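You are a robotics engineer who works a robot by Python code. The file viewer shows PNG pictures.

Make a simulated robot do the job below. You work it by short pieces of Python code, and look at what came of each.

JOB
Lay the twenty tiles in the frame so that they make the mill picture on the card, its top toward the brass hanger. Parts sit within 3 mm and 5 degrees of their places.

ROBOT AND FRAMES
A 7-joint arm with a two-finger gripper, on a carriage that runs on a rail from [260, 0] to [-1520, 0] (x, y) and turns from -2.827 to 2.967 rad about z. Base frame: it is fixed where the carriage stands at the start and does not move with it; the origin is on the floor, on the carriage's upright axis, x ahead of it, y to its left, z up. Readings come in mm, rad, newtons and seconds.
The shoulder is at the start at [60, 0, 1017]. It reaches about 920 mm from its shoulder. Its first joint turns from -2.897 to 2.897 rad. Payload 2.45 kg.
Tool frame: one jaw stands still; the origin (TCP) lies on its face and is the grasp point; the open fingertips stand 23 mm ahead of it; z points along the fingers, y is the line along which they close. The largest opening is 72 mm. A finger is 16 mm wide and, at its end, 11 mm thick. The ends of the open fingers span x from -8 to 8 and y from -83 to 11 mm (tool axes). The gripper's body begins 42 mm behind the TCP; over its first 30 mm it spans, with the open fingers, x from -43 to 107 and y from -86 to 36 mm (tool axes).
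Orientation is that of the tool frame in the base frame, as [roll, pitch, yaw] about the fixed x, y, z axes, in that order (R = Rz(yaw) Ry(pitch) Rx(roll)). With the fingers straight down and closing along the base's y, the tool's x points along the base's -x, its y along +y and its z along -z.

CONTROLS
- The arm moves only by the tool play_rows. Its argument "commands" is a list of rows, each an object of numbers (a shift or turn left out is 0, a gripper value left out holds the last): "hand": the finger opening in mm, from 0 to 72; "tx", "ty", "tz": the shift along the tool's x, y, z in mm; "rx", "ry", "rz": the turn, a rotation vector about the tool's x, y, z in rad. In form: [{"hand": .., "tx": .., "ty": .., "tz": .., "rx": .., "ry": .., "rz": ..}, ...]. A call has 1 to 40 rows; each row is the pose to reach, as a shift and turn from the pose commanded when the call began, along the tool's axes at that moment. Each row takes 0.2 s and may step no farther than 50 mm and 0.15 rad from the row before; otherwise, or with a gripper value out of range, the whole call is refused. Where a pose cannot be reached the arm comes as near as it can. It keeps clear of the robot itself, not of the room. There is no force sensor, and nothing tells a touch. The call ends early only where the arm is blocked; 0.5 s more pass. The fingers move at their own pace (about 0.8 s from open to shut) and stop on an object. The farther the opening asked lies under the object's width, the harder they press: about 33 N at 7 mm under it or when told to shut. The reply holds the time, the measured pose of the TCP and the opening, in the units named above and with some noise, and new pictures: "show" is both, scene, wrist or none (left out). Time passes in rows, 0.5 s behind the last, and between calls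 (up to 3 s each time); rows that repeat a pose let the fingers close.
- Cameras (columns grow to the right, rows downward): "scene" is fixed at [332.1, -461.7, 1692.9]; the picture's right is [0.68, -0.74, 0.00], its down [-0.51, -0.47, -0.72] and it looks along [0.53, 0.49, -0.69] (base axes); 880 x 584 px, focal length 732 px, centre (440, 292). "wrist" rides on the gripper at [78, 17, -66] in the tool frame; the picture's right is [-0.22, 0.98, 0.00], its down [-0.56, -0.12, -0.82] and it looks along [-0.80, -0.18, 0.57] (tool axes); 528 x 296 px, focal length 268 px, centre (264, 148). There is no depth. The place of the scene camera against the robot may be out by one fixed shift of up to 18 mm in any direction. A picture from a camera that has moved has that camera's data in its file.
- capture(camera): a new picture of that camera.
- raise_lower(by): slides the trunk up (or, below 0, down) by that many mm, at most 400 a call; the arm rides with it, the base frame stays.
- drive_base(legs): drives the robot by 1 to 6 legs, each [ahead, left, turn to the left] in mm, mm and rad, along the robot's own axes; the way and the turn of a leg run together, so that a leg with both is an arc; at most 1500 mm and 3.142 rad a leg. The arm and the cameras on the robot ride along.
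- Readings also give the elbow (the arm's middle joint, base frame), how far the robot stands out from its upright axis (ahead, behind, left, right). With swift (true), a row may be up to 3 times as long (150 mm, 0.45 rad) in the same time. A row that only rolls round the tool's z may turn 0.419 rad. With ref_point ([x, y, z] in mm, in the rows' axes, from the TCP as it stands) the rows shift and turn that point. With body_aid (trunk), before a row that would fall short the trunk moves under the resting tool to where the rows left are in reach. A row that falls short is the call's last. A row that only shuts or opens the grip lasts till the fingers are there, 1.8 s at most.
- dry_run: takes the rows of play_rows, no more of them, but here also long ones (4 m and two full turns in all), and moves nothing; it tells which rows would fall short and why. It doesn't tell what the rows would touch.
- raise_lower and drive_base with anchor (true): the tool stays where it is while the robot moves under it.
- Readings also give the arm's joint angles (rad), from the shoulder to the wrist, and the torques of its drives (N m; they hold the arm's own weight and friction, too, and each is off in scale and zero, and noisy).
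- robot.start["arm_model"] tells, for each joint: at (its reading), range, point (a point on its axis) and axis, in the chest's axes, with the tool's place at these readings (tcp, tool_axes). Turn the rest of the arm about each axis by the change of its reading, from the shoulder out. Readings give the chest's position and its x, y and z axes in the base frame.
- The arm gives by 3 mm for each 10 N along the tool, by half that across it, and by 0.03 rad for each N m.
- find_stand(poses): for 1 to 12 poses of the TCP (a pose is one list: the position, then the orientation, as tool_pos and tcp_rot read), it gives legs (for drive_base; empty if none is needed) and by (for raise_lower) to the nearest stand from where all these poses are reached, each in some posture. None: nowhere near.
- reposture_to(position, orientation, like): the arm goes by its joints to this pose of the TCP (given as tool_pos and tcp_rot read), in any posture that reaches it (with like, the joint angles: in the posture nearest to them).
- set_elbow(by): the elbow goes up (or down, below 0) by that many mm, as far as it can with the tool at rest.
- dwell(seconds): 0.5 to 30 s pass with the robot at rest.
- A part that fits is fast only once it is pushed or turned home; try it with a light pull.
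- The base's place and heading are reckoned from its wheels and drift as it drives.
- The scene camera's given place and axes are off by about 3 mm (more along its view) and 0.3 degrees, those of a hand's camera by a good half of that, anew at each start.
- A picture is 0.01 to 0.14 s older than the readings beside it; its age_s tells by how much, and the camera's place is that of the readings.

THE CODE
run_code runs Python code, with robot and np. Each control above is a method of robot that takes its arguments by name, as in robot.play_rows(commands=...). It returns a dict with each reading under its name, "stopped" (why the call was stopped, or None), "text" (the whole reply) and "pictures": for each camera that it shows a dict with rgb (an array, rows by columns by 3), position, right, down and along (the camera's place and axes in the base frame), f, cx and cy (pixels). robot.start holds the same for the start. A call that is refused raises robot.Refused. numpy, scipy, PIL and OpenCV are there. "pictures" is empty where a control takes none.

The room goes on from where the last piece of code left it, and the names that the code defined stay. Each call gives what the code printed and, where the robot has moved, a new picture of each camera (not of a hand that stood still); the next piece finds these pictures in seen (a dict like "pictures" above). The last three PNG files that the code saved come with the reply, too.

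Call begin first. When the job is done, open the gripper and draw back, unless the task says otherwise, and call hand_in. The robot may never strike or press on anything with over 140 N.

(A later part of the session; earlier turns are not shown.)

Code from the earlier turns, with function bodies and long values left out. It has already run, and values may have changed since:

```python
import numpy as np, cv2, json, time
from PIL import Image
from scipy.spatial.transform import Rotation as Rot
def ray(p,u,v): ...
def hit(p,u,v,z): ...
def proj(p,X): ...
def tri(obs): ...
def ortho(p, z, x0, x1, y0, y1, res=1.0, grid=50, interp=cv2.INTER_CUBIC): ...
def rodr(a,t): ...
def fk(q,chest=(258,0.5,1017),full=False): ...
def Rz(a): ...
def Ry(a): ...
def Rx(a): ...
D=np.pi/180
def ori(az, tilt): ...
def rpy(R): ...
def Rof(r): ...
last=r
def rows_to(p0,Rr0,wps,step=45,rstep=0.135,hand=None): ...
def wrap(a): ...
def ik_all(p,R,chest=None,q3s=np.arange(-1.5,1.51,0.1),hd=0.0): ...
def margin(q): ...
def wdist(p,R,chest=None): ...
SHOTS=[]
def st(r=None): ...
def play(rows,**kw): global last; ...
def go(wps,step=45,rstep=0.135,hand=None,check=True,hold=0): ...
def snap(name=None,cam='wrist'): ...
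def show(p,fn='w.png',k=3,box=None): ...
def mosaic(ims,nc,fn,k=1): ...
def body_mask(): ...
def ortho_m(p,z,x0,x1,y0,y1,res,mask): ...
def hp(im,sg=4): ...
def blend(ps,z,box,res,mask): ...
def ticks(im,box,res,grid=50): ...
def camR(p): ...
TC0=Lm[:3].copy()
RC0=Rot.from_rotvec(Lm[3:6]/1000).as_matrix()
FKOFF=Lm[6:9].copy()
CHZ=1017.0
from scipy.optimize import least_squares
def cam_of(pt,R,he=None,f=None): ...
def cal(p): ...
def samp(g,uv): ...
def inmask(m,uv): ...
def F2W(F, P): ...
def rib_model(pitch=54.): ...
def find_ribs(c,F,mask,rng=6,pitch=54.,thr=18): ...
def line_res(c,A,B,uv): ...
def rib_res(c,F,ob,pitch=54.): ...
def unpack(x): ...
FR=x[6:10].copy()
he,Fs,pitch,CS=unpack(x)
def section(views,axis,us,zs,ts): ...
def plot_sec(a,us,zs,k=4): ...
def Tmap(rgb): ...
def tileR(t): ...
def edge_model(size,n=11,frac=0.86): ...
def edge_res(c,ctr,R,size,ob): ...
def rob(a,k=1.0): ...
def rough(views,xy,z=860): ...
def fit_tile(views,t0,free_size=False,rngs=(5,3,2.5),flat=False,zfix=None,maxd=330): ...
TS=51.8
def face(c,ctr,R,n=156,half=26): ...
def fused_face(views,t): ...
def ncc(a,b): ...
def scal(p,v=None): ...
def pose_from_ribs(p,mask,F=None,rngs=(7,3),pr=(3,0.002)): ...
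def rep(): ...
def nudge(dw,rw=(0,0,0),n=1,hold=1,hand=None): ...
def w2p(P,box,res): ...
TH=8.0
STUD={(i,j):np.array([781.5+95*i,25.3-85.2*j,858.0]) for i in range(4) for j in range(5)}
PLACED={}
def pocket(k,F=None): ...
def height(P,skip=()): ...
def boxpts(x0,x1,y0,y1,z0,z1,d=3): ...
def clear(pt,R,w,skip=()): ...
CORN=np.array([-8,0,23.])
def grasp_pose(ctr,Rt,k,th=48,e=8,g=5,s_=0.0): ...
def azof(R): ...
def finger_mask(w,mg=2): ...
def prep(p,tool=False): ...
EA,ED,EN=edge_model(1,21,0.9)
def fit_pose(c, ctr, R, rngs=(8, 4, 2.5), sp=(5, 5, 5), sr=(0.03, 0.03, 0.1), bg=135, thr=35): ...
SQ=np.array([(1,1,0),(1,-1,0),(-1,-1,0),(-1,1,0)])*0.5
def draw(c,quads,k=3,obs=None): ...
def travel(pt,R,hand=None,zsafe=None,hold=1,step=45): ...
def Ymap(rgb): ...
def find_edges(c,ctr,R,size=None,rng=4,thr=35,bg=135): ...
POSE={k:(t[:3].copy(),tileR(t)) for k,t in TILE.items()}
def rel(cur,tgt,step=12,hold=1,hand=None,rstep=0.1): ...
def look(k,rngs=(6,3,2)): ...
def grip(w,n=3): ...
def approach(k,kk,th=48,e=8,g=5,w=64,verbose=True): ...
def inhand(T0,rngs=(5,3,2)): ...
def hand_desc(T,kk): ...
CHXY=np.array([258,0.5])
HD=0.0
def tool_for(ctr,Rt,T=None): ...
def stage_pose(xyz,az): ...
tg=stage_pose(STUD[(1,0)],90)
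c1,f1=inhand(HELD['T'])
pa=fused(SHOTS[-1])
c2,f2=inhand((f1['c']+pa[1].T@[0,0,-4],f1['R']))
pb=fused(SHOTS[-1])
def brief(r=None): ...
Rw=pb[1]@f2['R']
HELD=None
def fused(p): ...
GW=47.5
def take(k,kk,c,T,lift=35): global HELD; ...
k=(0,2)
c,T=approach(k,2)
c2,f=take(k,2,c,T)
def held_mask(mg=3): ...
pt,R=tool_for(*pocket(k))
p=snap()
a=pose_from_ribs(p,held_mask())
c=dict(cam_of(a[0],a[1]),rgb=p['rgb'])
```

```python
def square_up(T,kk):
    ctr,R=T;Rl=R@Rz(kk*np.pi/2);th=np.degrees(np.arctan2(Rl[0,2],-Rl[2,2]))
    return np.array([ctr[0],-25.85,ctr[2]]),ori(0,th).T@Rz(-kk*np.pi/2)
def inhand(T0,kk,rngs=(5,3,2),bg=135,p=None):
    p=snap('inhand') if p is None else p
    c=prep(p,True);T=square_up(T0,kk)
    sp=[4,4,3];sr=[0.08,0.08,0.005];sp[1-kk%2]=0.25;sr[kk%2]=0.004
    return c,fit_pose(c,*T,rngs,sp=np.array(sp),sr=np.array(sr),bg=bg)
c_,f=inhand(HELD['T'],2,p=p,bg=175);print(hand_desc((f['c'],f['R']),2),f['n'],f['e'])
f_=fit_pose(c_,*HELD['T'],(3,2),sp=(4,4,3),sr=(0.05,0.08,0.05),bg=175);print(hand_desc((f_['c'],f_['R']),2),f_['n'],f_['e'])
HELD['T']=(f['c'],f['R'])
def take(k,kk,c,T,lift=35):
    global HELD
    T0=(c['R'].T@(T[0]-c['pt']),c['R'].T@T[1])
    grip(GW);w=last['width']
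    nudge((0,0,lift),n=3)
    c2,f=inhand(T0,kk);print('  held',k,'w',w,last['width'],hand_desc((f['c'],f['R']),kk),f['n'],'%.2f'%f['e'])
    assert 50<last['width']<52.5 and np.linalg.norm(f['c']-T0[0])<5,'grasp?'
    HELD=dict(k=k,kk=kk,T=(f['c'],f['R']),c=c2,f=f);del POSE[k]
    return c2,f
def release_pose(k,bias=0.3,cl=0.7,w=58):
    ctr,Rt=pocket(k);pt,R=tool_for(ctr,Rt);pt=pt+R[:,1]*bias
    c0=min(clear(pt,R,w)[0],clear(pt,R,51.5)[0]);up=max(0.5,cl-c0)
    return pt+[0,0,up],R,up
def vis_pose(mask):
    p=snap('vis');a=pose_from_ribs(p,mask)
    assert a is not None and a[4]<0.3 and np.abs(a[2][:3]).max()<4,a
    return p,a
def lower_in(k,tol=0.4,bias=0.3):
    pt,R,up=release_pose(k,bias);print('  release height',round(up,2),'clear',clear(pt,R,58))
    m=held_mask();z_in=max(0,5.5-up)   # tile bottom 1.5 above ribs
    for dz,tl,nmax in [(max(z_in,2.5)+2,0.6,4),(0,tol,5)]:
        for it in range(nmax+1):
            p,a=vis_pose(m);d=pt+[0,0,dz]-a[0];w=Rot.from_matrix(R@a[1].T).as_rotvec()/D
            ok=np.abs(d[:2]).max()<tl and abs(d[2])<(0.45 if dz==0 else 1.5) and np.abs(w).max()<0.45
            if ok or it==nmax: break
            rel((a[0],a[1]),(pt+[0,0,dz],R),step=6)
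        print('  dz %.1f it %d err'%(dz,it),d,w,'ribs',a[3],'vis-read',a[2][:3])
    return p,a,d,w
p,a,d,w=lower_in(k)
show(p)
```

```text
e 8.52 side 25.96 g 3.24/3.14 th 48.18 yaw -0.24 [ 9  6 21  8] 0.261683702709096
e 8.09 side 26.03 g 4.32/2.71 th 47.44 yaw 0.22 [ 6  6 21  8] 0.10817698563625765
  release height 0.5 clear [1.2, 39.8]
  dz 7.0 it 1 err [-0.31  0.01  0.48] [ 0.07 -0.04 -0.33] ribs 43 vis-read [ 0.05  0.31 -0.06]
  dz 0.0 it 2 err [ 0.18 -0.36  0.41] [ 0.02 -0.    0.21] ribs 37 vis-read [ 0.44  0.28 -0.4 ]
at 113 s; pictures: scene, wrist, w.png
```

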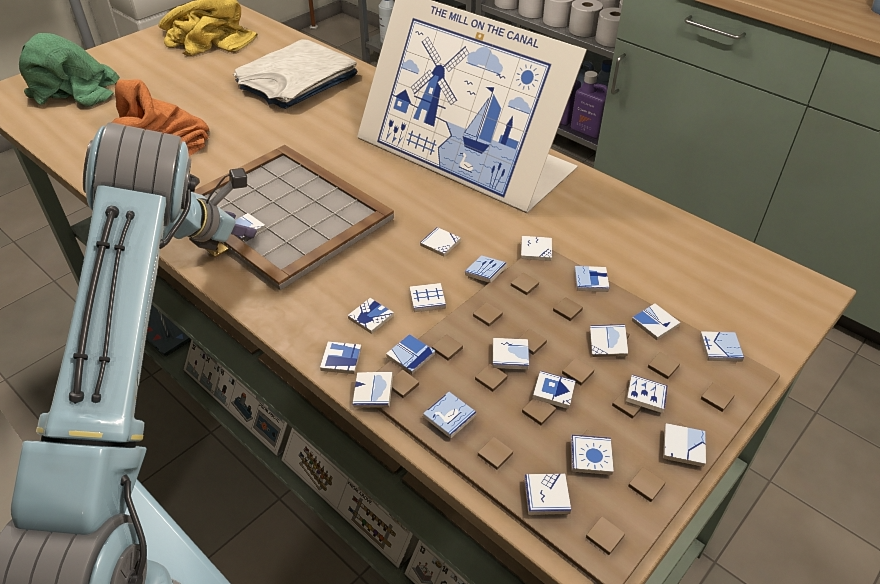

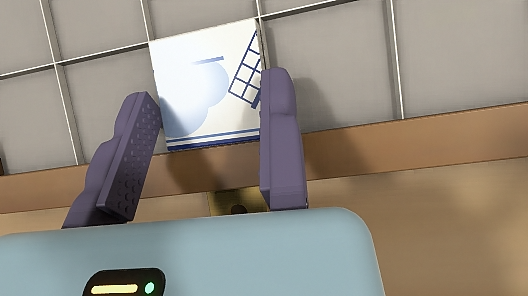

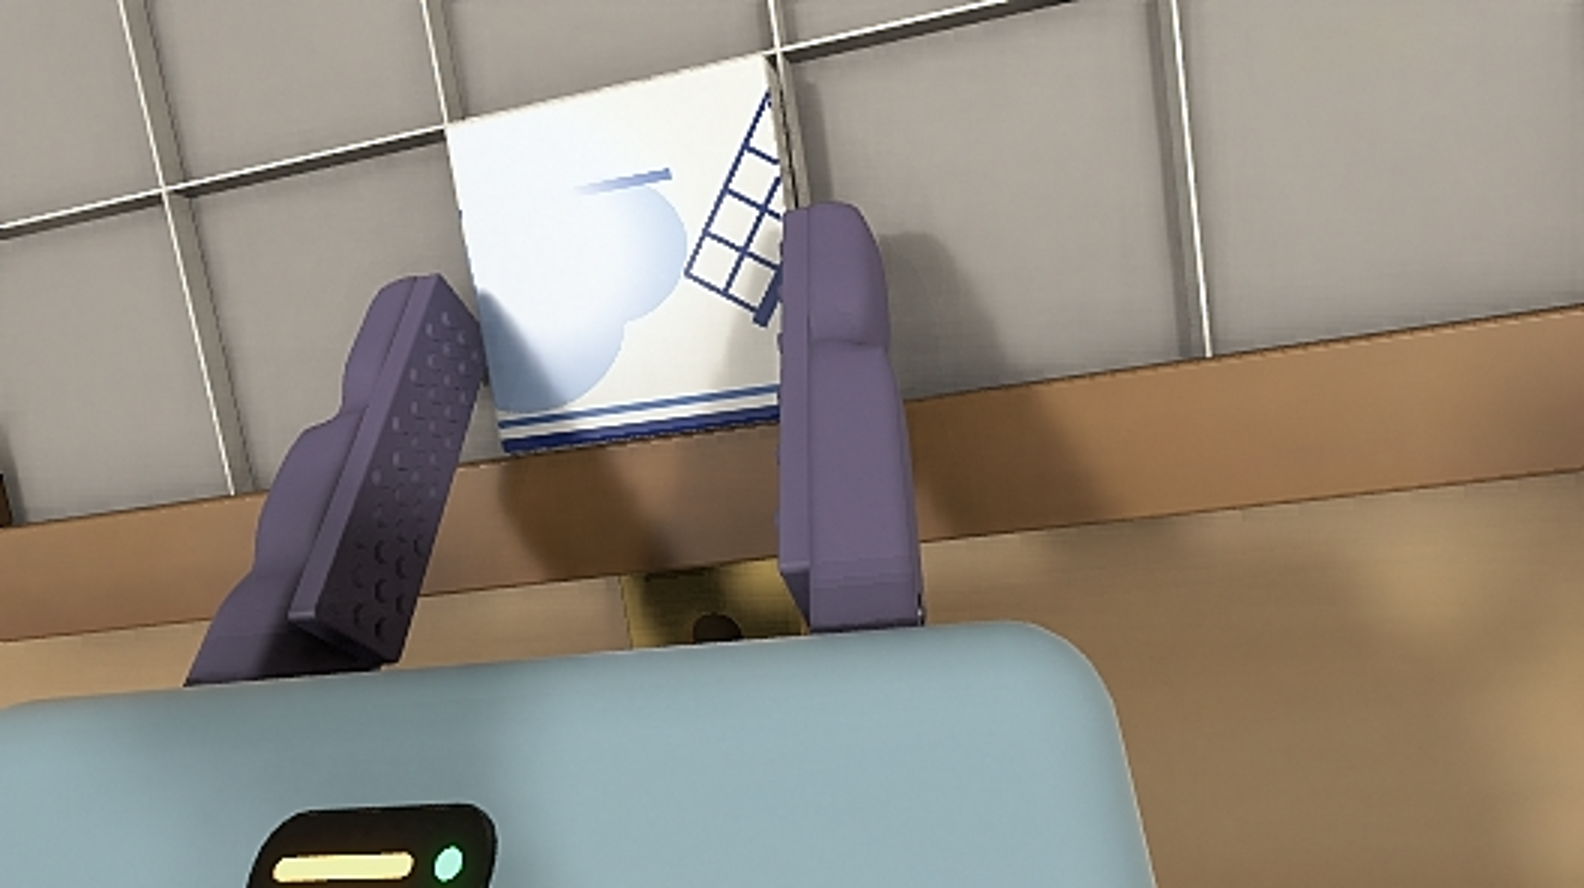

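```python
grip(58);p1=snap()
nudge((0,0,25),n=3,hand=66)
k=HELD['k'];POSE[k]=pocket(k);HELD=None;PLACED[k]=True
def tiles_mask(c,w,mg=2):
    m=finger_mask(w,1);k_=np.zeros_like(m)
    for k in PLACED:
        ctr,R=POSE[k];P=np.vstack([(SQ*(TS+3))@R.T+ctr,(SQ*(TS+3)+[0,0,-4])@R.T+ctr])
        if ((P-c['position'])@c['along']).min()<20: continue
        cv2.fillConvexPoly(k_,cv2.convexHull(np.round(proj(c,P)-0.5).astype(np.int32)),255)
    m[cv2.dilate(k_,np.ones((2*mg+1,2*mg+1),np.uint8))>0]=0;return m
p=snap();a=pose_from_ribs(p,tiles_mask(cal(p),last['width']));print(a[2:])
c=prep(p);c.update(cam_of(a[0],a[1]))
f=fit_pose(c,*pocket(k),(3,2),bg=175);print(f['d'][:3],f['d'][3:]/D,f['n'],f['e'])
mosaic([cv2.resize(p1['rgb'],None,fx=3,fy=3,interpolation=cv2.INTER_CUBIC),draw(c,[(f['c'],f['R'],TS,(255,0,0))],3,f['ob'])],1,'m.png')
```

```text
(array([ 0.07, -0.26,  0.11, -0.  ,  0.  , -0.  ]), 46, 0.03783517278691606)
[ 0.48 -0.57  0.34] [ 0.35  0.27 -0.09] [ 9  6 15 21] 0.20091684132316268
at 115 s; pictures: scene, wrist, m.png
```

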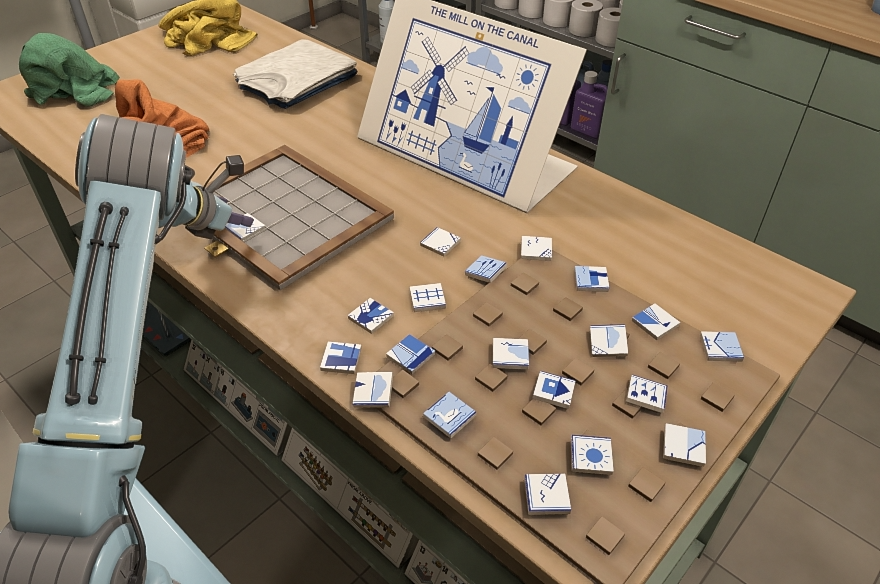

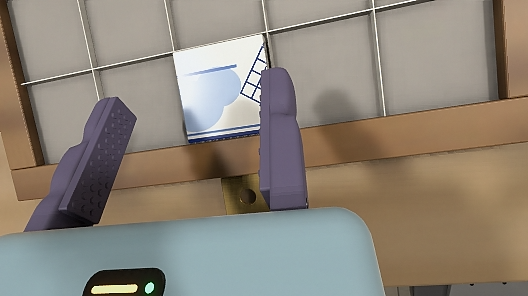

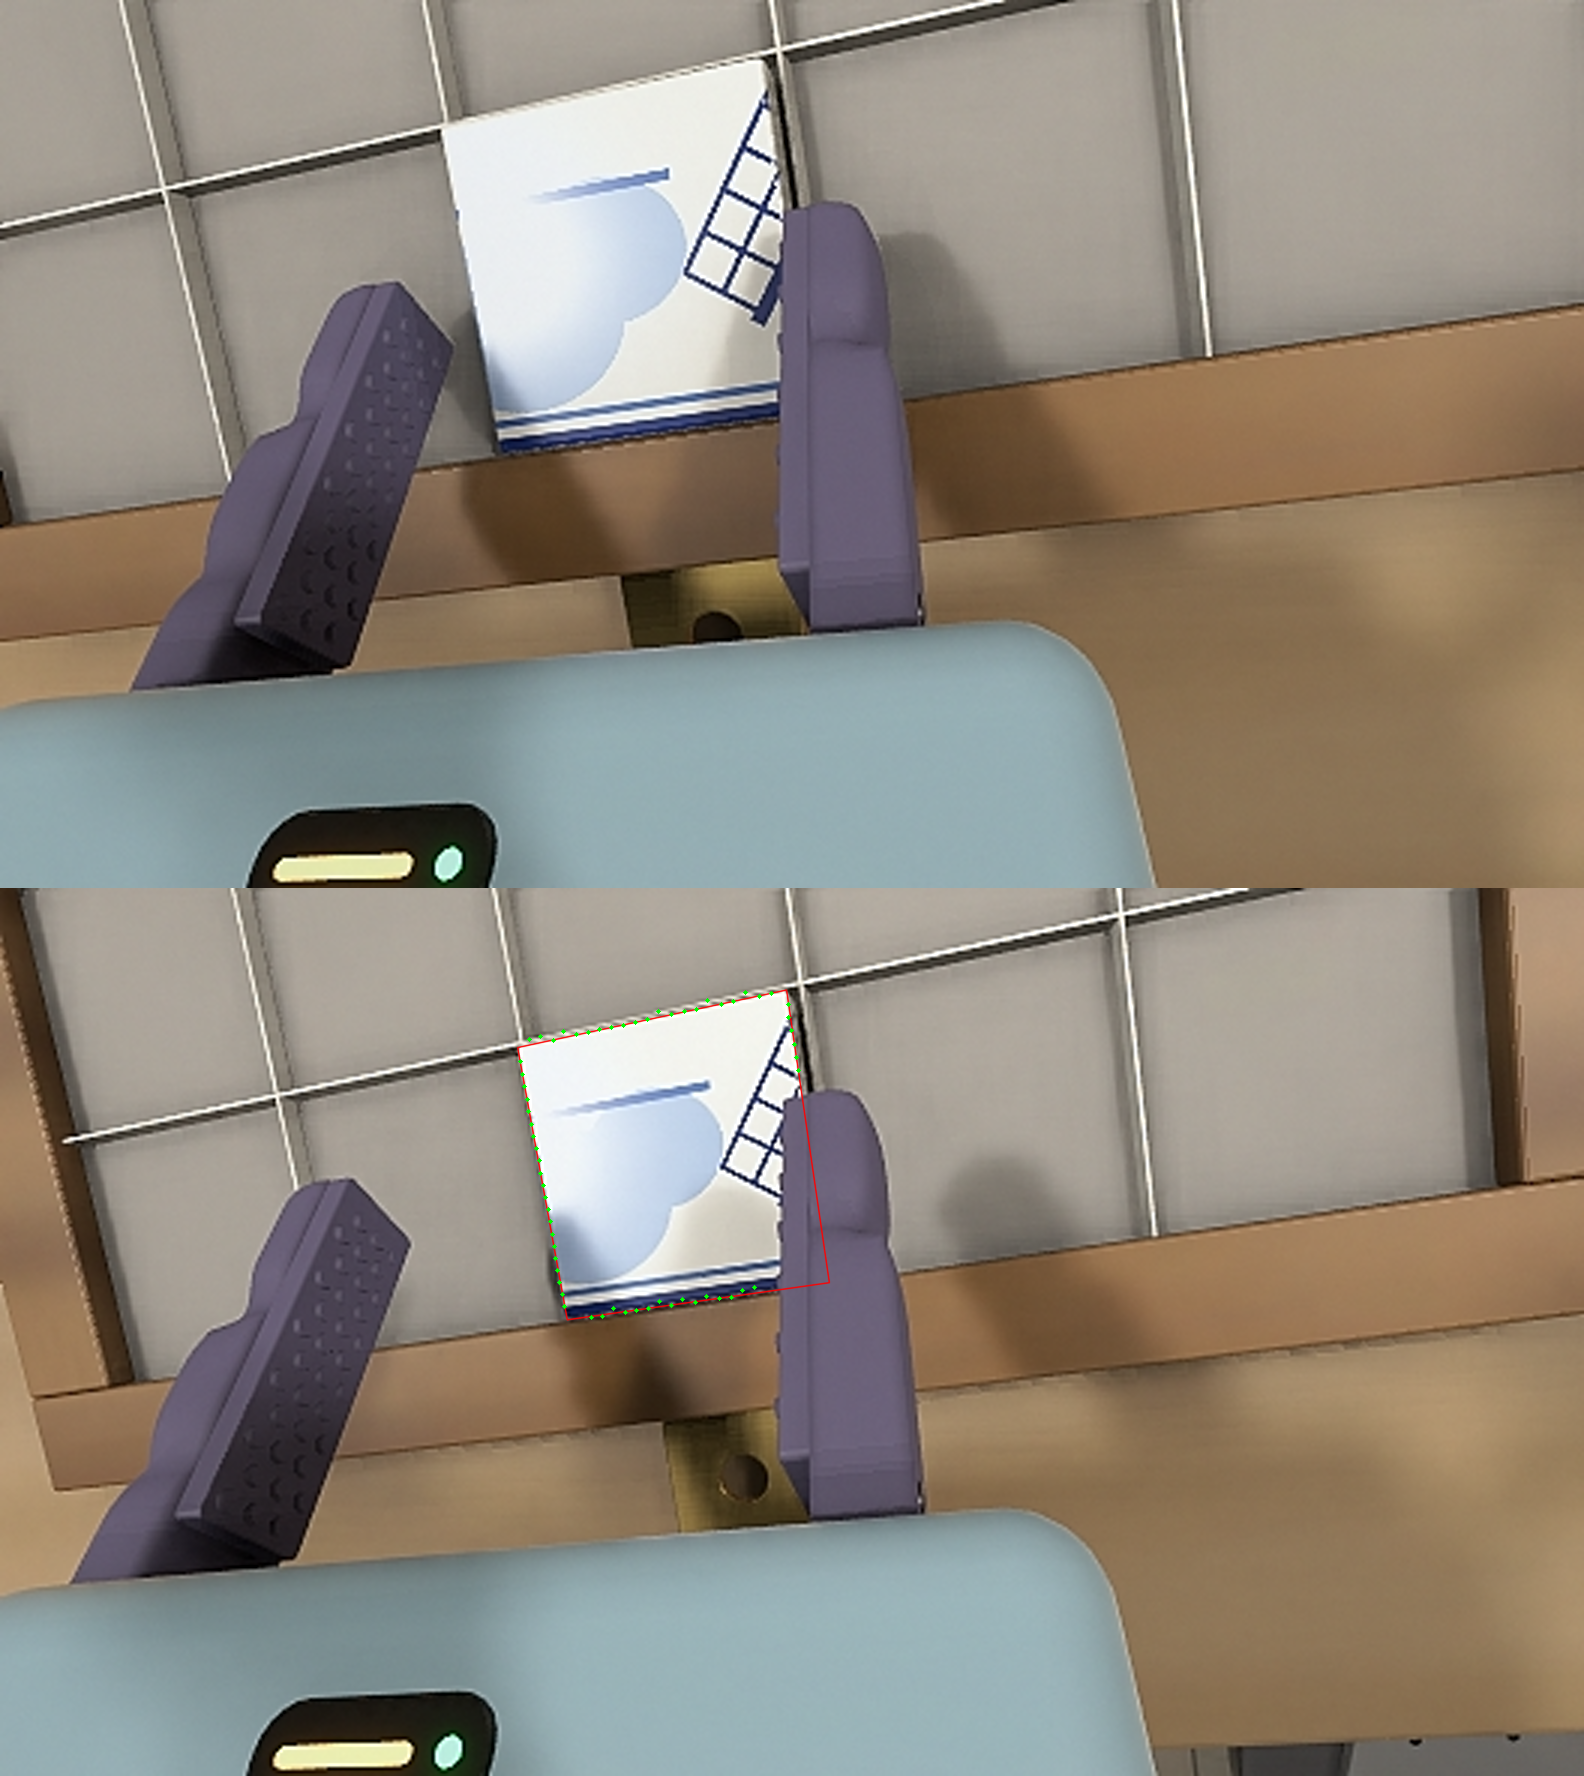

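```python
GW=45
# rim edges: (axis, sign, inner/outer)
RIM=np.array([109.6,131.4,137.1,158.8,2.7,0,0])
def rim_model(v):
    A=[];Dd=[]
    for sg in(-1,1):
        for o in (0,1):
            for t in np.arange(-130,131,6.5): A.append((sg*v[o]+v[5],t,v[4]));Dd.append((0,1,0))
            for t in np.arange(-102,103,6.): A.append((t,sg*v[2+o]+v[6],v[4]));Dd.append((1,0,0))
    return np.array(A,float),np.array(Dd,float)
def find_rim(c,F,mask,rng=2.0,v=None):
    MA,MD=rim_model(RIM if v is None else v)
    W=F2W(F,MA);front=(W-c['position'])@c['along']>40
    a=proj(c,W);t=proj(c,F2W(F,MA+MD))-a;t/=np.linalg.norm(t,axis=1)[:,None];n=np.stack([-t[:,1],t[:,0]],1)
    ss=np.arange(-rng-1.5,rng+1.51,0.25)
    uv=a[:,None,None]+n[:,None,None]*ss[None,:,None,None]+t[:,None,None]*np.arange(-3,3.1,1)[None,None,:,None]
    ok=inmask(mask,uv).all((1,2))&front;out=[]
    pr=samp(Ymap(c['rgb']),uv).mean(2)
    for i in np.where(ok)[0]:
        y=pr[i];g=np.zeros_like(y);g[3:-3]=y[:-6]-y[6:];k=6+int(np.argmax(abs(g[6:-6])))
        if abs(g[k])<20 or k in(6,len(y)-7): continue
        y=y*np.sign(g[k]);d=np.clip(y[k-4:k+4]-y[k-3:k+5],0,None)**2
        out.append((i,*(a[i]+n[i]*(d@(ss[k-4:k+4]+.125))/d.sum())))
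    return np.array(out).reshape(-1,3)
def rim_res(c,F,ob,v=None):
    MA,MD=rim_model(RIM if v is None else v);i=ob[:,0].astype(int);return line_res(c,F2W(F,MA[i]),F2W(F,MA[i]+MD[i]),ob[:,1:])
for it in range(2):
    OBR=[find_rim(c,c['F'],c['m'],2.0) for c in CS[:16]]
    fr_=lambda v:np.concatenate([rim_res(c,c['F'],o,v) for c,o in zip(CS,OBR) if len(o)])
    so=least_squares(lambda v:rob(fr_(v)/0.3,0.7),RIM);RIM=so.x;rr=fr_(RIM);print(RIM,len(rr),np.median(abs(rr))*1.48,np.mean(abs(rr)>0.8))
def pose_from_ribs(p,mask,F=None,rngs=(7,3),pr=(1.5,0.0015),rimmask=None,init=None):
    F=FR if F is None else F
    pt,R=fused(p);d=np.zeros(6) if init is None else init.copy()
    mk=lambda d:(pt+d[:3],Rot.from_rotvec(d[3:]).as_matrix()@R)
    for rng in rngs:
        c=cam_of(*mk(d));c['rgb']=p['rgb'];ob=find_ribs(c,F,mask,rng,55.);om=find_rim(c,F,mask if rimmask is None else rimmask,min(rng,3.5) if rng>3 else 2)
        if len(ob)+len(om)<8: return None
        def res(d):
            c=cam_of(*mk(d));return np.r_[rob(rib_res(c,F,ob,55.)/0.2,0.7) if len(ob) else [],0.5*rob(rim_res(c,F,om)/0.3,0.7) if len(om) else [],d[:3]/pr[0],d[3:]/pr[1]]
        so=least_squares(res,d,x_scale=[1,1,1,.003,.003,.003]);d=so.x
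    sd=np.sqrt(np.diag(np.linalg.inv(so.jac.T@so.jac)))[:3]
    return (*mk(d),d,(len(ob),len(om)),float(np.median(np.abs(so.fun[:-6])))*0.3,sd)
def vis_pose(held=True):
    p=snap('vis');m0=held_mask() if HELD else finger_mask(last['width'],1)
    m=np.minimum(m0,tiles_mask(cal(p),last['width']))
    a=pose_from_ribs(p,m)
    assert a is not None and a[4]<0.3 and np.abs(a[2][:3]).max()<3,a
    return p,a
p,a=vis_pose();print(a[2:])
def fetch(k,kk,th=48,e=8,g=4.5,w=64):
    pt,R=grasp_pose(*POSE[k],kk,th,e,g,3);cl=clear(pt,R,w,skip=(k,));print('fetch',k,'az %.0f'%azof(R),'clear',cl,'wd %.0f'%wdist(pt,R))
    assert min(cl)>0.9
    travel(pt+POSE[k][1][:,2]*30,R,hand=w);brief()
    c,T=approach(k,kk,th,e,g,w);return take(k,kk,c,T)
c2,f=fetch((0,3),2)
Image.fromarray(draw(c2,[(f['c'],f['R'],TS,(255,0,0))],3,f['ob'])).save('w.png')
```

```text
[109.54 131.29 137.15 158.69   2.66   0.05   0.02] 1095 0.20794181791186173 0.045662100456621
[109.53 131.29 137.15 158.69   2.66   0.05   0.02] 1090 0.21108716191562463 0.046788990825688076
(array([ 0.07, -0.27,  0.12, -0.  ,  0.  , -0.  ]), (46, 69), 0.08602231258531119, array([0.07, 0.07, 0.1 ]))
fetch (0, 3) az 39 clear [11.4, 14.8] wd 536
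t 118.2 p [929.6 -90.6 910.7] az 39.8 tilt 47.8 roll -0.25 w 63.7 q [ 0.91  1.03  0.93  1.72 -0.09  0.26  1.94] elb 1207 ch 1018.6  
  look [924.53 -54.62 866.41] [ 0.64 -0.18  0.51] [0.  0.  0.1] [ 8  5 21 21] 0.09 clear [11.9, 15.2]
  look [924.93 -54.56 866.18] [-0.35  0.21  0.28] [ 0.   0.  -0.1] [ 9  6 21 21] 0.10 clear [11.7, 15.0]
  look [925.05 -54.35 866.3 ] [-0.22 -0.09  0.4 ] [0. 0. 0.] [14  8 21 21] 0.13 clear [11.8, 15.3]
  err [-0.48 -0.04  0.23] [ 0.23 -0.11 -0.17] [15  8 21 21]
  held (0, 3) w 50.8 50.8 e 7.81 side 25.75 g 4.70/4.63 th 47.85 yaw -0.01 [ 9  8 21  8] 0.10
at 123 s; pictures: scene, wrist, w.png
```

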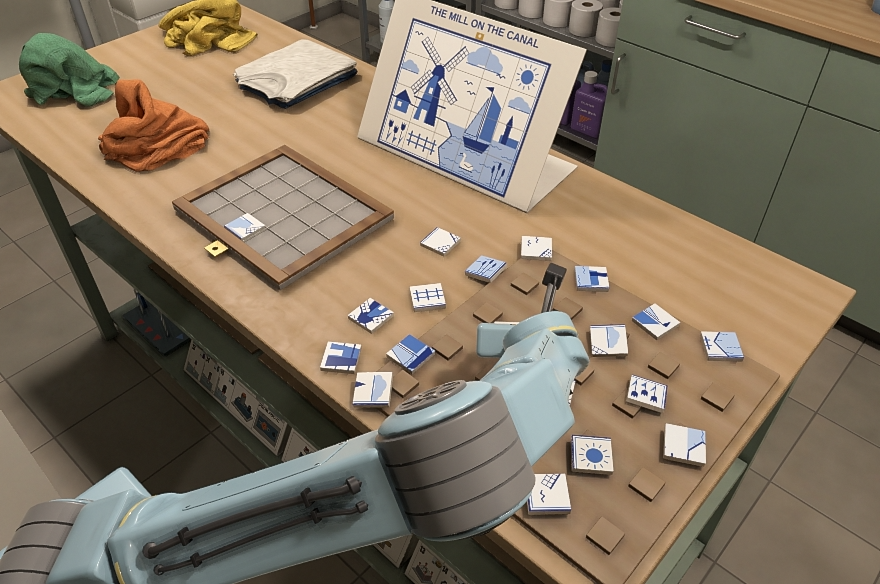

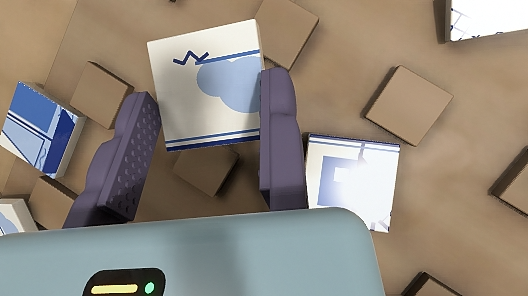

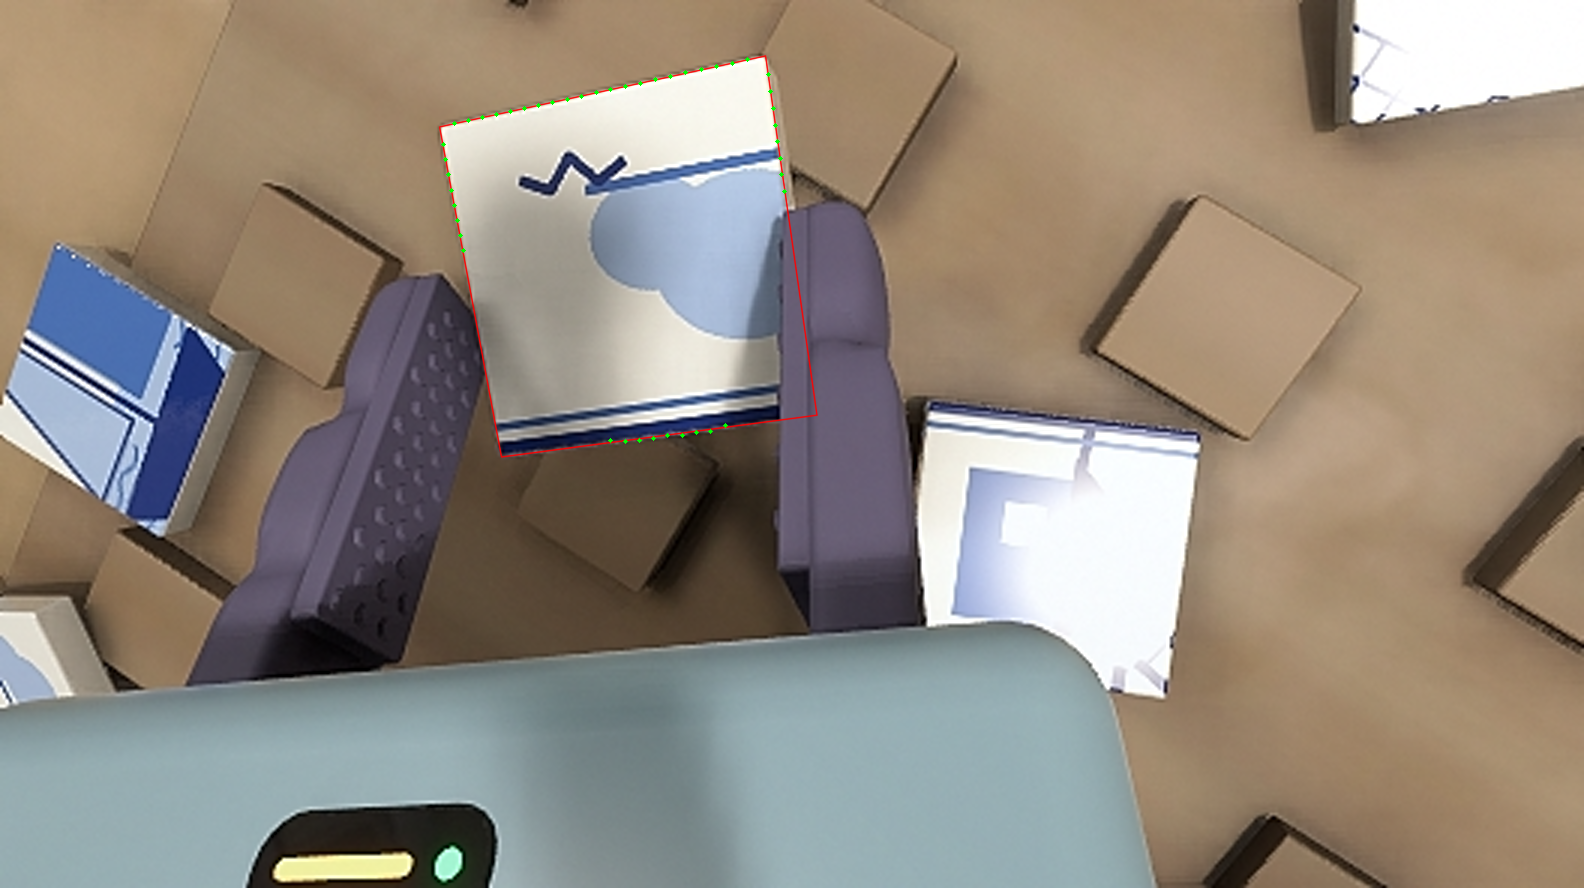

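```python
import inspect
def find_edges(c,ctr,R,size=None,rng=4,thr=35,bg=135):
    size=TS if size is None else size
    if 'Y' not in c: c['Y']=Ymap(c['rgb'])
    W=lambda P:P@R.T+ctr
    if ((ctr-c['position'])@c['along'])<30: return np.zeros((0,3))
    a=proj(c,W(EA*size));t=proj(c,W(EA*size+ED))-a;t/=np.linalg.norm(t,axis=1)[:,None]
    n=np.stack([-t[:,1],t[:,0]],1);n*=np.sign(((proj(c,W(EA*size+EN))-a)*n).sum(1))[:,None]
    ss=np.arange(-rng-2.5,rng+4.51,0.25)
    uv=a[:,None,None]+n[:,None,None]*ss[None,:,None,None]+t[:,None,None]*np.array([-1.5,-.5,.5,1.5])[None,None,:,None]
    ok=inmask(c['m'],uv).all((1,2));pr=samp(c['T'],uv).mean(2);py=samp(c['Y'],uv).mean(2);out=[]
    for i in np.where(ok)[0]:
        y=pr[i];g=np.zeros_like(y);g[3:-3]=y[:-6]-y[6:]
        best=None
        for k in range(10,len(y)-18):
            if g[k]>=thr*0.7 and g[k]>=g[k-1] and g[k]>=g[k+1]:
                ins=y[k-6:k-1].max();o=y[k+4:k+18].max()
                if ins>65 and o<bg and o<ins-32 and (best is None or (ins-o)/(ins+40)>best[0]): best=((ins-o)/(ins+40),k)
        if best is None: continue
        k=best[1];Y=py[i];gy=np.zeros_like(Y);gy[3:-3]=Y[:-6]-Y[6:]
        k2=k-3+int(np.argmax(abs(gy[k-3:k+4])))
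        if abs(gy[k2])>40: y=Y*np.sign(gy[k2]);k=k2
        d=np.clip(y[k-4:k+4]-y[k-3:k+5],0,None)**2;sm=(ss[k-4:k+4]+0.125)
        out.append((i,*(a[i]+n[i]*(d@sm)/d.sum())))
    return np.array(out).reshape(-1,3)
c2,f=inhand(HELD['T'],2,p=SHOTS[-1]);print(hand_desc((f['c'],f['R']),2),f['n'],f['e']);HELD['T']=(f['c'],f['R'])
def norm_hp(rgb):
    g=np.log(rgb[...,0].astype(np.float32)+20);return cv2.GaussianBlur(g,(0,0),0.8)-cv2.GaussianBlur(g,(0,0),3)
def slip(p):
    ct=cam_of(np.zeros(3),np.eye(3));ctr,R=HELD['T'];m=np.zeros((296,528),np.uint8)
    cv2.fillConvexPoly(m,np.round(proj(ct,(SQ*(TS-3))@R.T+ctr)-.5).astype(np.int32),255);m=(m>0)&(finger_mask(51,3)>0)
    a=norm_hp(HELD['c']['rgb']);b=norm_hp(p['rgb']);v,u=np.nonzero(m);uv=np.stack([u,v],1)+0.5;A_=a[m]
    def cost(d):
        B=samp(b,uv+d);return -(A_@B)/np.sqrt((A_@A_)*(B@B))
    from scipy.optimize import minimize
    so=minimize(cost,[0.01,0.01],method='Nelder-Mead',options=dict(xatol=0.02,fatol=1e-4,initial_simplex=[[0,0],[.7,0],[0,.7]]))
    return so.x*0.45,-so.fun
FSC=None
def frame_check():
    p=snap('sc','scene');c=scal(p);ob=find_rim(c,FRS,c['m'],2);rr=rim_res(c,FRS,ob);n=int((abs(rr)<0.7).sum())
    print('  frame in scene: %d rim points agree'%n);return n
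FRS=FR.copy()
def lower_in(k,tol=0.4,bias=0.3):
    pt,R,up=release_pose(k,bias);print('  release height',round(up,2),'clear',clear(pt,R,58))
    z_in=max(0,5.5-up)
    for dz,tl,nmax in [(max(z_in,2.5)+2,0.6,4),(0,tol,6)]:
        for it in range(nmax+1):
            p,a=vis_pose();d=pt+[0,0,dz]-a[0];w=Rot.from_matrix(R@a[1].T).as_rotvec()/D
            ok=np.abs(d[:2]).max()<tl and abs(d[2])<(0.45 if dz==0 else 1.5) and np.abs(w).max()<0.45
            if ok or it==nmax: break
            rel((a[0],a[1]),(pt+[0,0,dz],R),step=6)
        sl,q_=slip(p)
        print('  dz %.1f it %d err'%(dz,it),d,w,'pts',a[3],'sd',a[5],'vis-read',a[2][:3],'slip',sl,'%.2f'%q_)
        assert np.abs(sl).max()<0.5,'slipped'
    return p,a,d,w
def let_go(k):
    global HELD
    grip(58);p1=snap('released')
    nudge((0,0,25),n=3,hand=66)
    POSE[k]=pocket(k);HELD=None;PLACED[k]=True
    p,a=vis_pose();c=prep(p);c.update(cam_of(a[0],a[1]))
    f=fit_pose(c,*pocket(k),(3,2),bg=190)
    if f: print('  seat',k,f['d'][:3],f['d'][3:]/D,f['n'],'%.2f'%f['e'])
    Image.fromarray(np.vstack([cv2.resize(p1['rgb'][:200,60:400],None,fx=4,fy=4,interpolation=cv2.INTER_CUBIC),draw(c,[(*pocket(k),TS,(255,0,0))],4)[:700,240:1600]])).save('seat%d%d.png'%k)
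    return f
def carry(k):
    pt,R=tool_for(*pocket(k));print('carry',k,'az %.1f wd %.0f'%(azof(R),wdist(pt,R)));assert abs(azof(R))<5
    travel(pt+[0,0,22],R);brief()
k=(0,3);frame_check();carry(k);p,a,d,w=lower_in(k)
if np.abs(d).max()<0.6: let_go(k)
```

```text
e 7.70 side 25.68 g 4.91/4.81 th 47.58 yaw -0.01 [16  8 21  8] 0.16129005931164955
  frame in scene: 226 rim points agree
carry (0, 3) az -0.6 wd 628
t 126.6 p [821.1 506.  901.8] az -0.8 tilt 47.6 roll -0.29 w 50.8 q [-0.78  1.    0.3   1.31  1.96 -1.    2.21] elb 1206 ch 1016.1  
  release height 5.6 clear [0.7, 44.0]
  dz 4.5 it 1 err [-0.24  0.21 -0.17] [-0.29  0.07  0.21] pts (9, 56) sd [0.09 0.18 0.23] vis-read [-0.04  0.18 -0.26] slip [-0.   -0.13] 0.90
  dz 0.0 it 6 err [ 0.23 -0.07 -0.49] [-0.1   0.03 -0.2 ] pts (11, 54) sd [0.08 0.11 0.19] vis-read [-0.38  0.    0.  ] slip [-0.   -0.13] 0.90
  seat (0, 3) [0.38 0.58 3.42] [ 2.04  0.85 -0.41] [13  0 20 21] 0.19
at 133 s; pictures: scene, wrist, seat03.png
```

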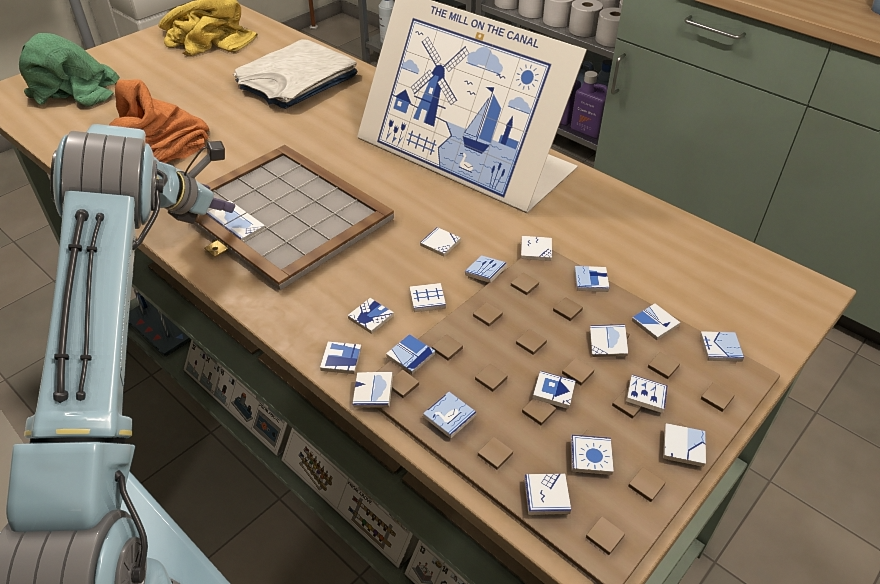

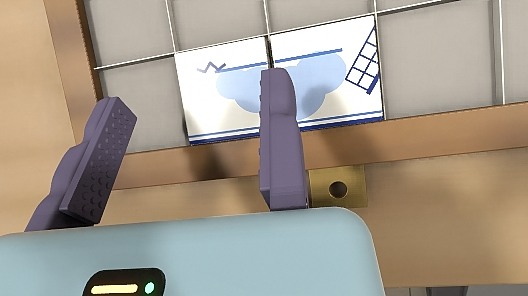

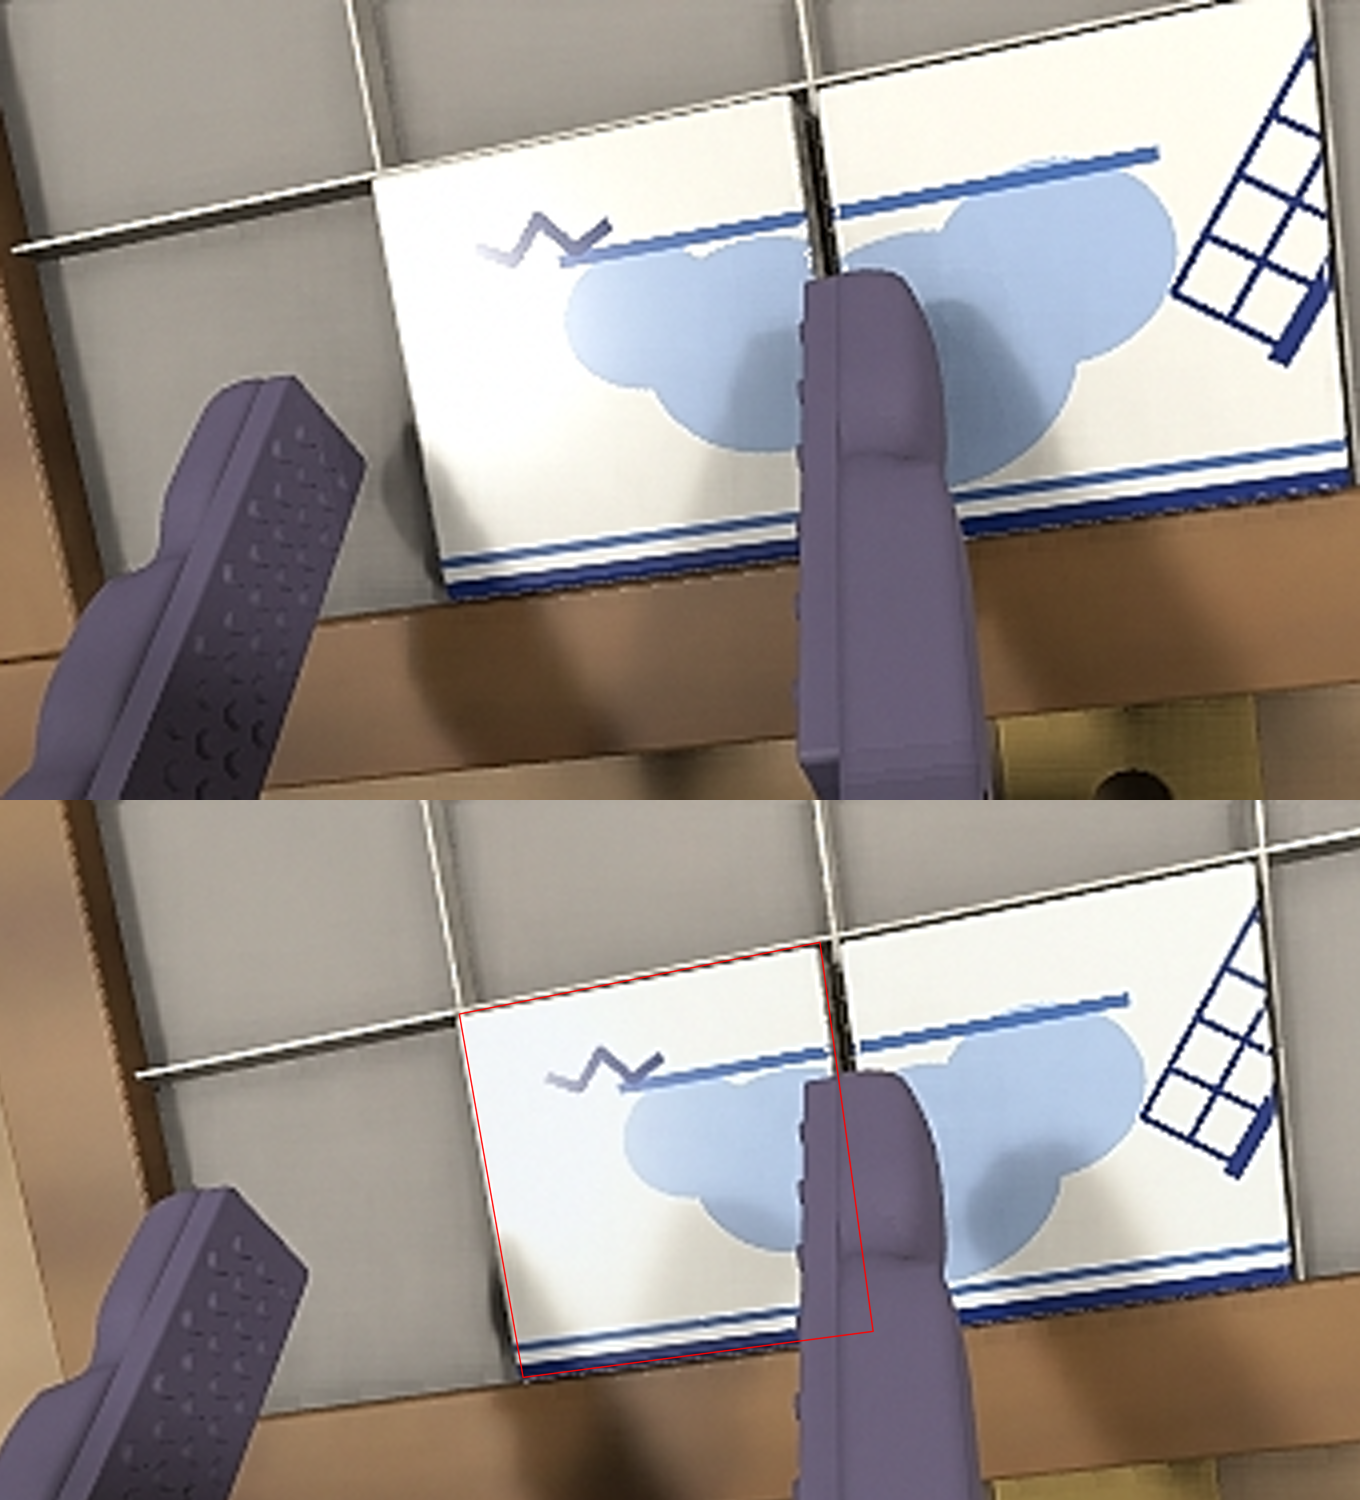

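```python
NF=130
def feat(im,m):
    g=np.log(im[...,0].astype(np.float32)+25);mf=m.astype(np.float32)
    B=lambda a,s_:cv2.GaussianBlur(a*mf,(0,0),s_)/(cv2.GaussianBlur(mf,(0,0),s_)+1e-4)
    h=B(g,1.2)-B(g,4);return h/np.sqrt(B(h*h,7)+0.02**2)
def face_m(c,ctr,R):
    im,m=face(c,ctr,R,NF,26);m=m.copy();m[:3]=0;m[-3:]=0;m[:,:3]=0;m[:,-3:]=0;return im,m
TEMPL={}
def add_templ(k,c,T): TEMPL.setdefault(k,[]).append(face_m(c,*T))
def pat_fit(k,cs,T0,free=(0,1,2,3,4,5),sp=(3,3,3,0.06,0.06,0.05)):
    ctr,R=T0;mk=lambda d:(ctr+R@d[:3],R@Rot.from_rotvec(d[3:]).as_matrix())
    d=np.zeros(6);sp=np.array(sp);free=list(free)
    for rnd in range(2):
        prs=[]
        for c in cs:
            m=face_m(c,*mk(d))[1]
            for ti,tm in TEMPL[k]:
                mm=m&tm
                if mm.sum()>2500: prs.append((c,feat(ti,mm),mm))
        if not prs: return None
        def res(v,raw=False):
            e=d.copy();e[free]=v;out=[];sc_=[]
            for c,ft,mm in prs:
                g=feat(face(c,*mk(e),NF,26)[0],mm);out.append(((g-ft)*mm)[::2,::2].ravel());sc_.append((g*ft)[mm].sum()/np.sqrt((g*g)[mm].sum()*(ft*ft)[mm].sum()))
            if raw: return np.mean(sc_)
            return np.r_[np.concatenate(out)/np.sqrt(len(TEMPL[k])),e/sp]
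        stp=np.array([.15,.15,.4,.012,.012,.006])[free]
        jac=lambda v:np.stack([(res(v+stp*np.eye(len(v))[i])-res(v-stp*np.eye(len(v))[i]))/(2*stp[i]) for i in range(len(v))],1)
        so=least_squares(res,d[free],jac=jac,x_scale=stp,max_nfev=15);d[free]=so.x
    return dict(d=d.copy(),T=mk(d),ncc=res(so.x,True))
def shot_in_frame(p):
    a=pose_from_ribs(p,tiles_mask(cal(p),p['r']['width']));c=prep(p);c.update(cam_of(a[0],a[1]));return c
ih=[p for p in SHOTS if p['name']=='inhand']
c,f=inhand((f1['c'],f1['R']),0,p=ih[1]);add_templ((0,2),c,(f['c'],f['R']))
Tq=(np.array([0,-25.85,0.])+ori(0,48).T@np.array([8,0,4.7])+CORN,ori(0,48).T@Rz(-np.pi))
c,f=inhand(Tq,2,p=ih[-1]);print(hand_desc((f['c'],f['R']),2));add_templ((0,3),c,(f['c'],f['R']))
vs=[shot_in_frame(p) for p in SHOTS[-2:]]
t=time.time()
for k in [(0,2),(0,3)]:
    for cs in ([vs[0]],[vs[1]],vs):
        g=pat_fit(k,cs,pocket(k));print(k,g['d'][:3],g['d'][3:]/D,g['ncc'])
print(time.time()-t)
```

```text
e 7.70 side 25.68 g 4.92/4.83 th 47.60 yaw -0.01
(0, 2) [ 0.6  -0.71 -0.  ] [0.13 1.15 0.04] 0.9280931
(0, 2) [ 0.54 -0.7  -0.06] [ 0.14  0.08 -0.02] 0.9245104
(0, 2) [ 0.57 -0.65 -0.13] [-0.21  0.74  0.03] 0.9262092
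(0, 3) [ 0.64 -0.23  0.61] [ 0.5   1.   -0.16] 0.8778886
(0, 3) [ 0.57 -0.24  0.85] [-0.79 -1.29 -0.02] 0.93551785
(0, 3) [ 0.62 -0.24  0.65] [ 0.16  0.37 -0.11] 0.9064226
6.158265113830566
at 133 s; pictures: none, as the robot has not moved
```

```python
def take(k,kk,c,T,lift=35):
    global HELD
    T0=(c['R'].T@(T[0]-c['pt']),c['R'].T@T[1])
    grip(GW);w=last['width']
    nudge(T[1][:,2]*lift,n=3)
    c2,f=inhand(T0,kk);print('  held',k,'w',w,last['width'],hand_desc((f['c'],f['R']),kk),f['n'],'%.2f'%f['e'])
    assert 50<last['width']<52.5 and np.linalg.norm(f['c']-T0[0])<5,'grasp?'
    HELD=dict(k=k,kk=kk,T=(f['c'],f['R']),c=c2,f=f);del POSE[k];add_templ(k,c2,HELD['T'])
    return c2,f
def release_pose(k,bias=0.4,cl=0.7,w=58):
    ctr,Rt=pocket(k);pt,R=tool_for(ctr+[0.3,0,0],Rt);pt=pt+R[:,1]*bias
    c0=min(clear(pt,R,w)[0],clear(pt,R,51.5)[0]);up=max(0.5,cl-c0)
    return pt+[0,0,up],R,up
SEAT={}
def let_go(k):
    global HELD
    grip(58);p1=snap('released')
    nudge((0,0,25),n=3,hand=66)
    POSE[k]=pocket(k);HELD=None;PLACED[k]=True
    p=snap('after');cs=[shot_in_frame(p1),shot_in_frame(p)]
    g=pat_fit(k,cs,pocket(k));SEAT[k]=g;print('  SEAT',k,g['d'][:3],g['d'][3:]/D,'%.2f'%g['ncc'])
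    Image.fromarray(np.hstack([draw(c,[(*pocket(k),TS,(255,0,0))],3)[:600,300:1050] for c in cs])).save('seat%d%d.png'%k)
    return g
def place(k):
    assert HELD['k']==k and HELD['kk']==2
    frame_check();carry(k);p,a,d,w=lower_in(k,bias=0.4)
    assert np.abs(d).max()<0.7,'not converged'
    g=let_go(k)
    assert np.abs(g['d'][:2]).max()<1.4 and abs(g['d'][2])<1.3 and np.abs(g['d'][3:5]).max()<2.5*D,'check seat'
fetch((1,1),2);place((1,1))
```

```text
fetch (1, 1) az 3 clear [3.5, 16.3] wd 402
t 135.7 p [830.5 135.9 895.6] az 2.9 tilt 47.6 roll 0.06 w 64.2 q [-0.02  0.68  0.4   2.22  0.82 -0.8   2.85] elb 1307 ch 1015.8  
  look [850.13 167.39 847.69] [-0.15  0.03 -0.61] [0.  0.  0.1] [16  5 20 21] 0.16 clear [2.9, 15.7]
  look [850.23 167.24 848.1 ] [-0.1   0.15 -0.2 ] [0. 0. 0.] [14  6 19 21] 0.14 clear [3.3, 16.1]
  look [850.27 167.11 848.06] [-0.03  0.13 -0.24] [ 0.  -0.  -0.1] [17  7 21 20] 0.11 clear [3.3, 16.1]
  err [ 0.61 -0.08 -0.15] [0.13 0.42 0.09] [16  7 21 21]
  held (1, 1) w 50.9 50.9 e 8.46 side 25.87 g 4.24/4.26 th 48.55 yaw -0.02 [12  7 21  8] 0.19
  frame in scene: 79 rim points agree
carry (1, 1) az -0.6 wd 578
t 142.4 p [872.9 397.7 901.5] az -0.5 tilt 48.2 roll 0.10 w 50.9 q [-0.48  0.94  0.46  1.55  1.66 -0.96  2.31] elb 1228 ch 1017.2  
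  release height 1.0 clear [0.7, 18.1]
  dz 6.5 it 1 err [ 0.16 -0.13  0.36] [-0.25  0.05  0.  ] pts (40, 34) sd [0.04 0.07 0.07] vis-read [ 0.16  0.41 -0.3 ] slip [ 0.   -0.04] 0.95
  dz 0.0 it 1 err [-0.14  0.21 -0.07] [ 0.16  0.35 -0.06] pts (38, 31) sd [0.04 0.06 0.07] vis-read [-0.35 -0.46 -0.49] slip [-0.   -0.05] 0.94
  SEAT (1, 1) [-0.45 -0.16  0.24] [ 0.48 -0.1  -0.24] 0.96
at 146 s; pictures: scene, wrist, seat11.png
```

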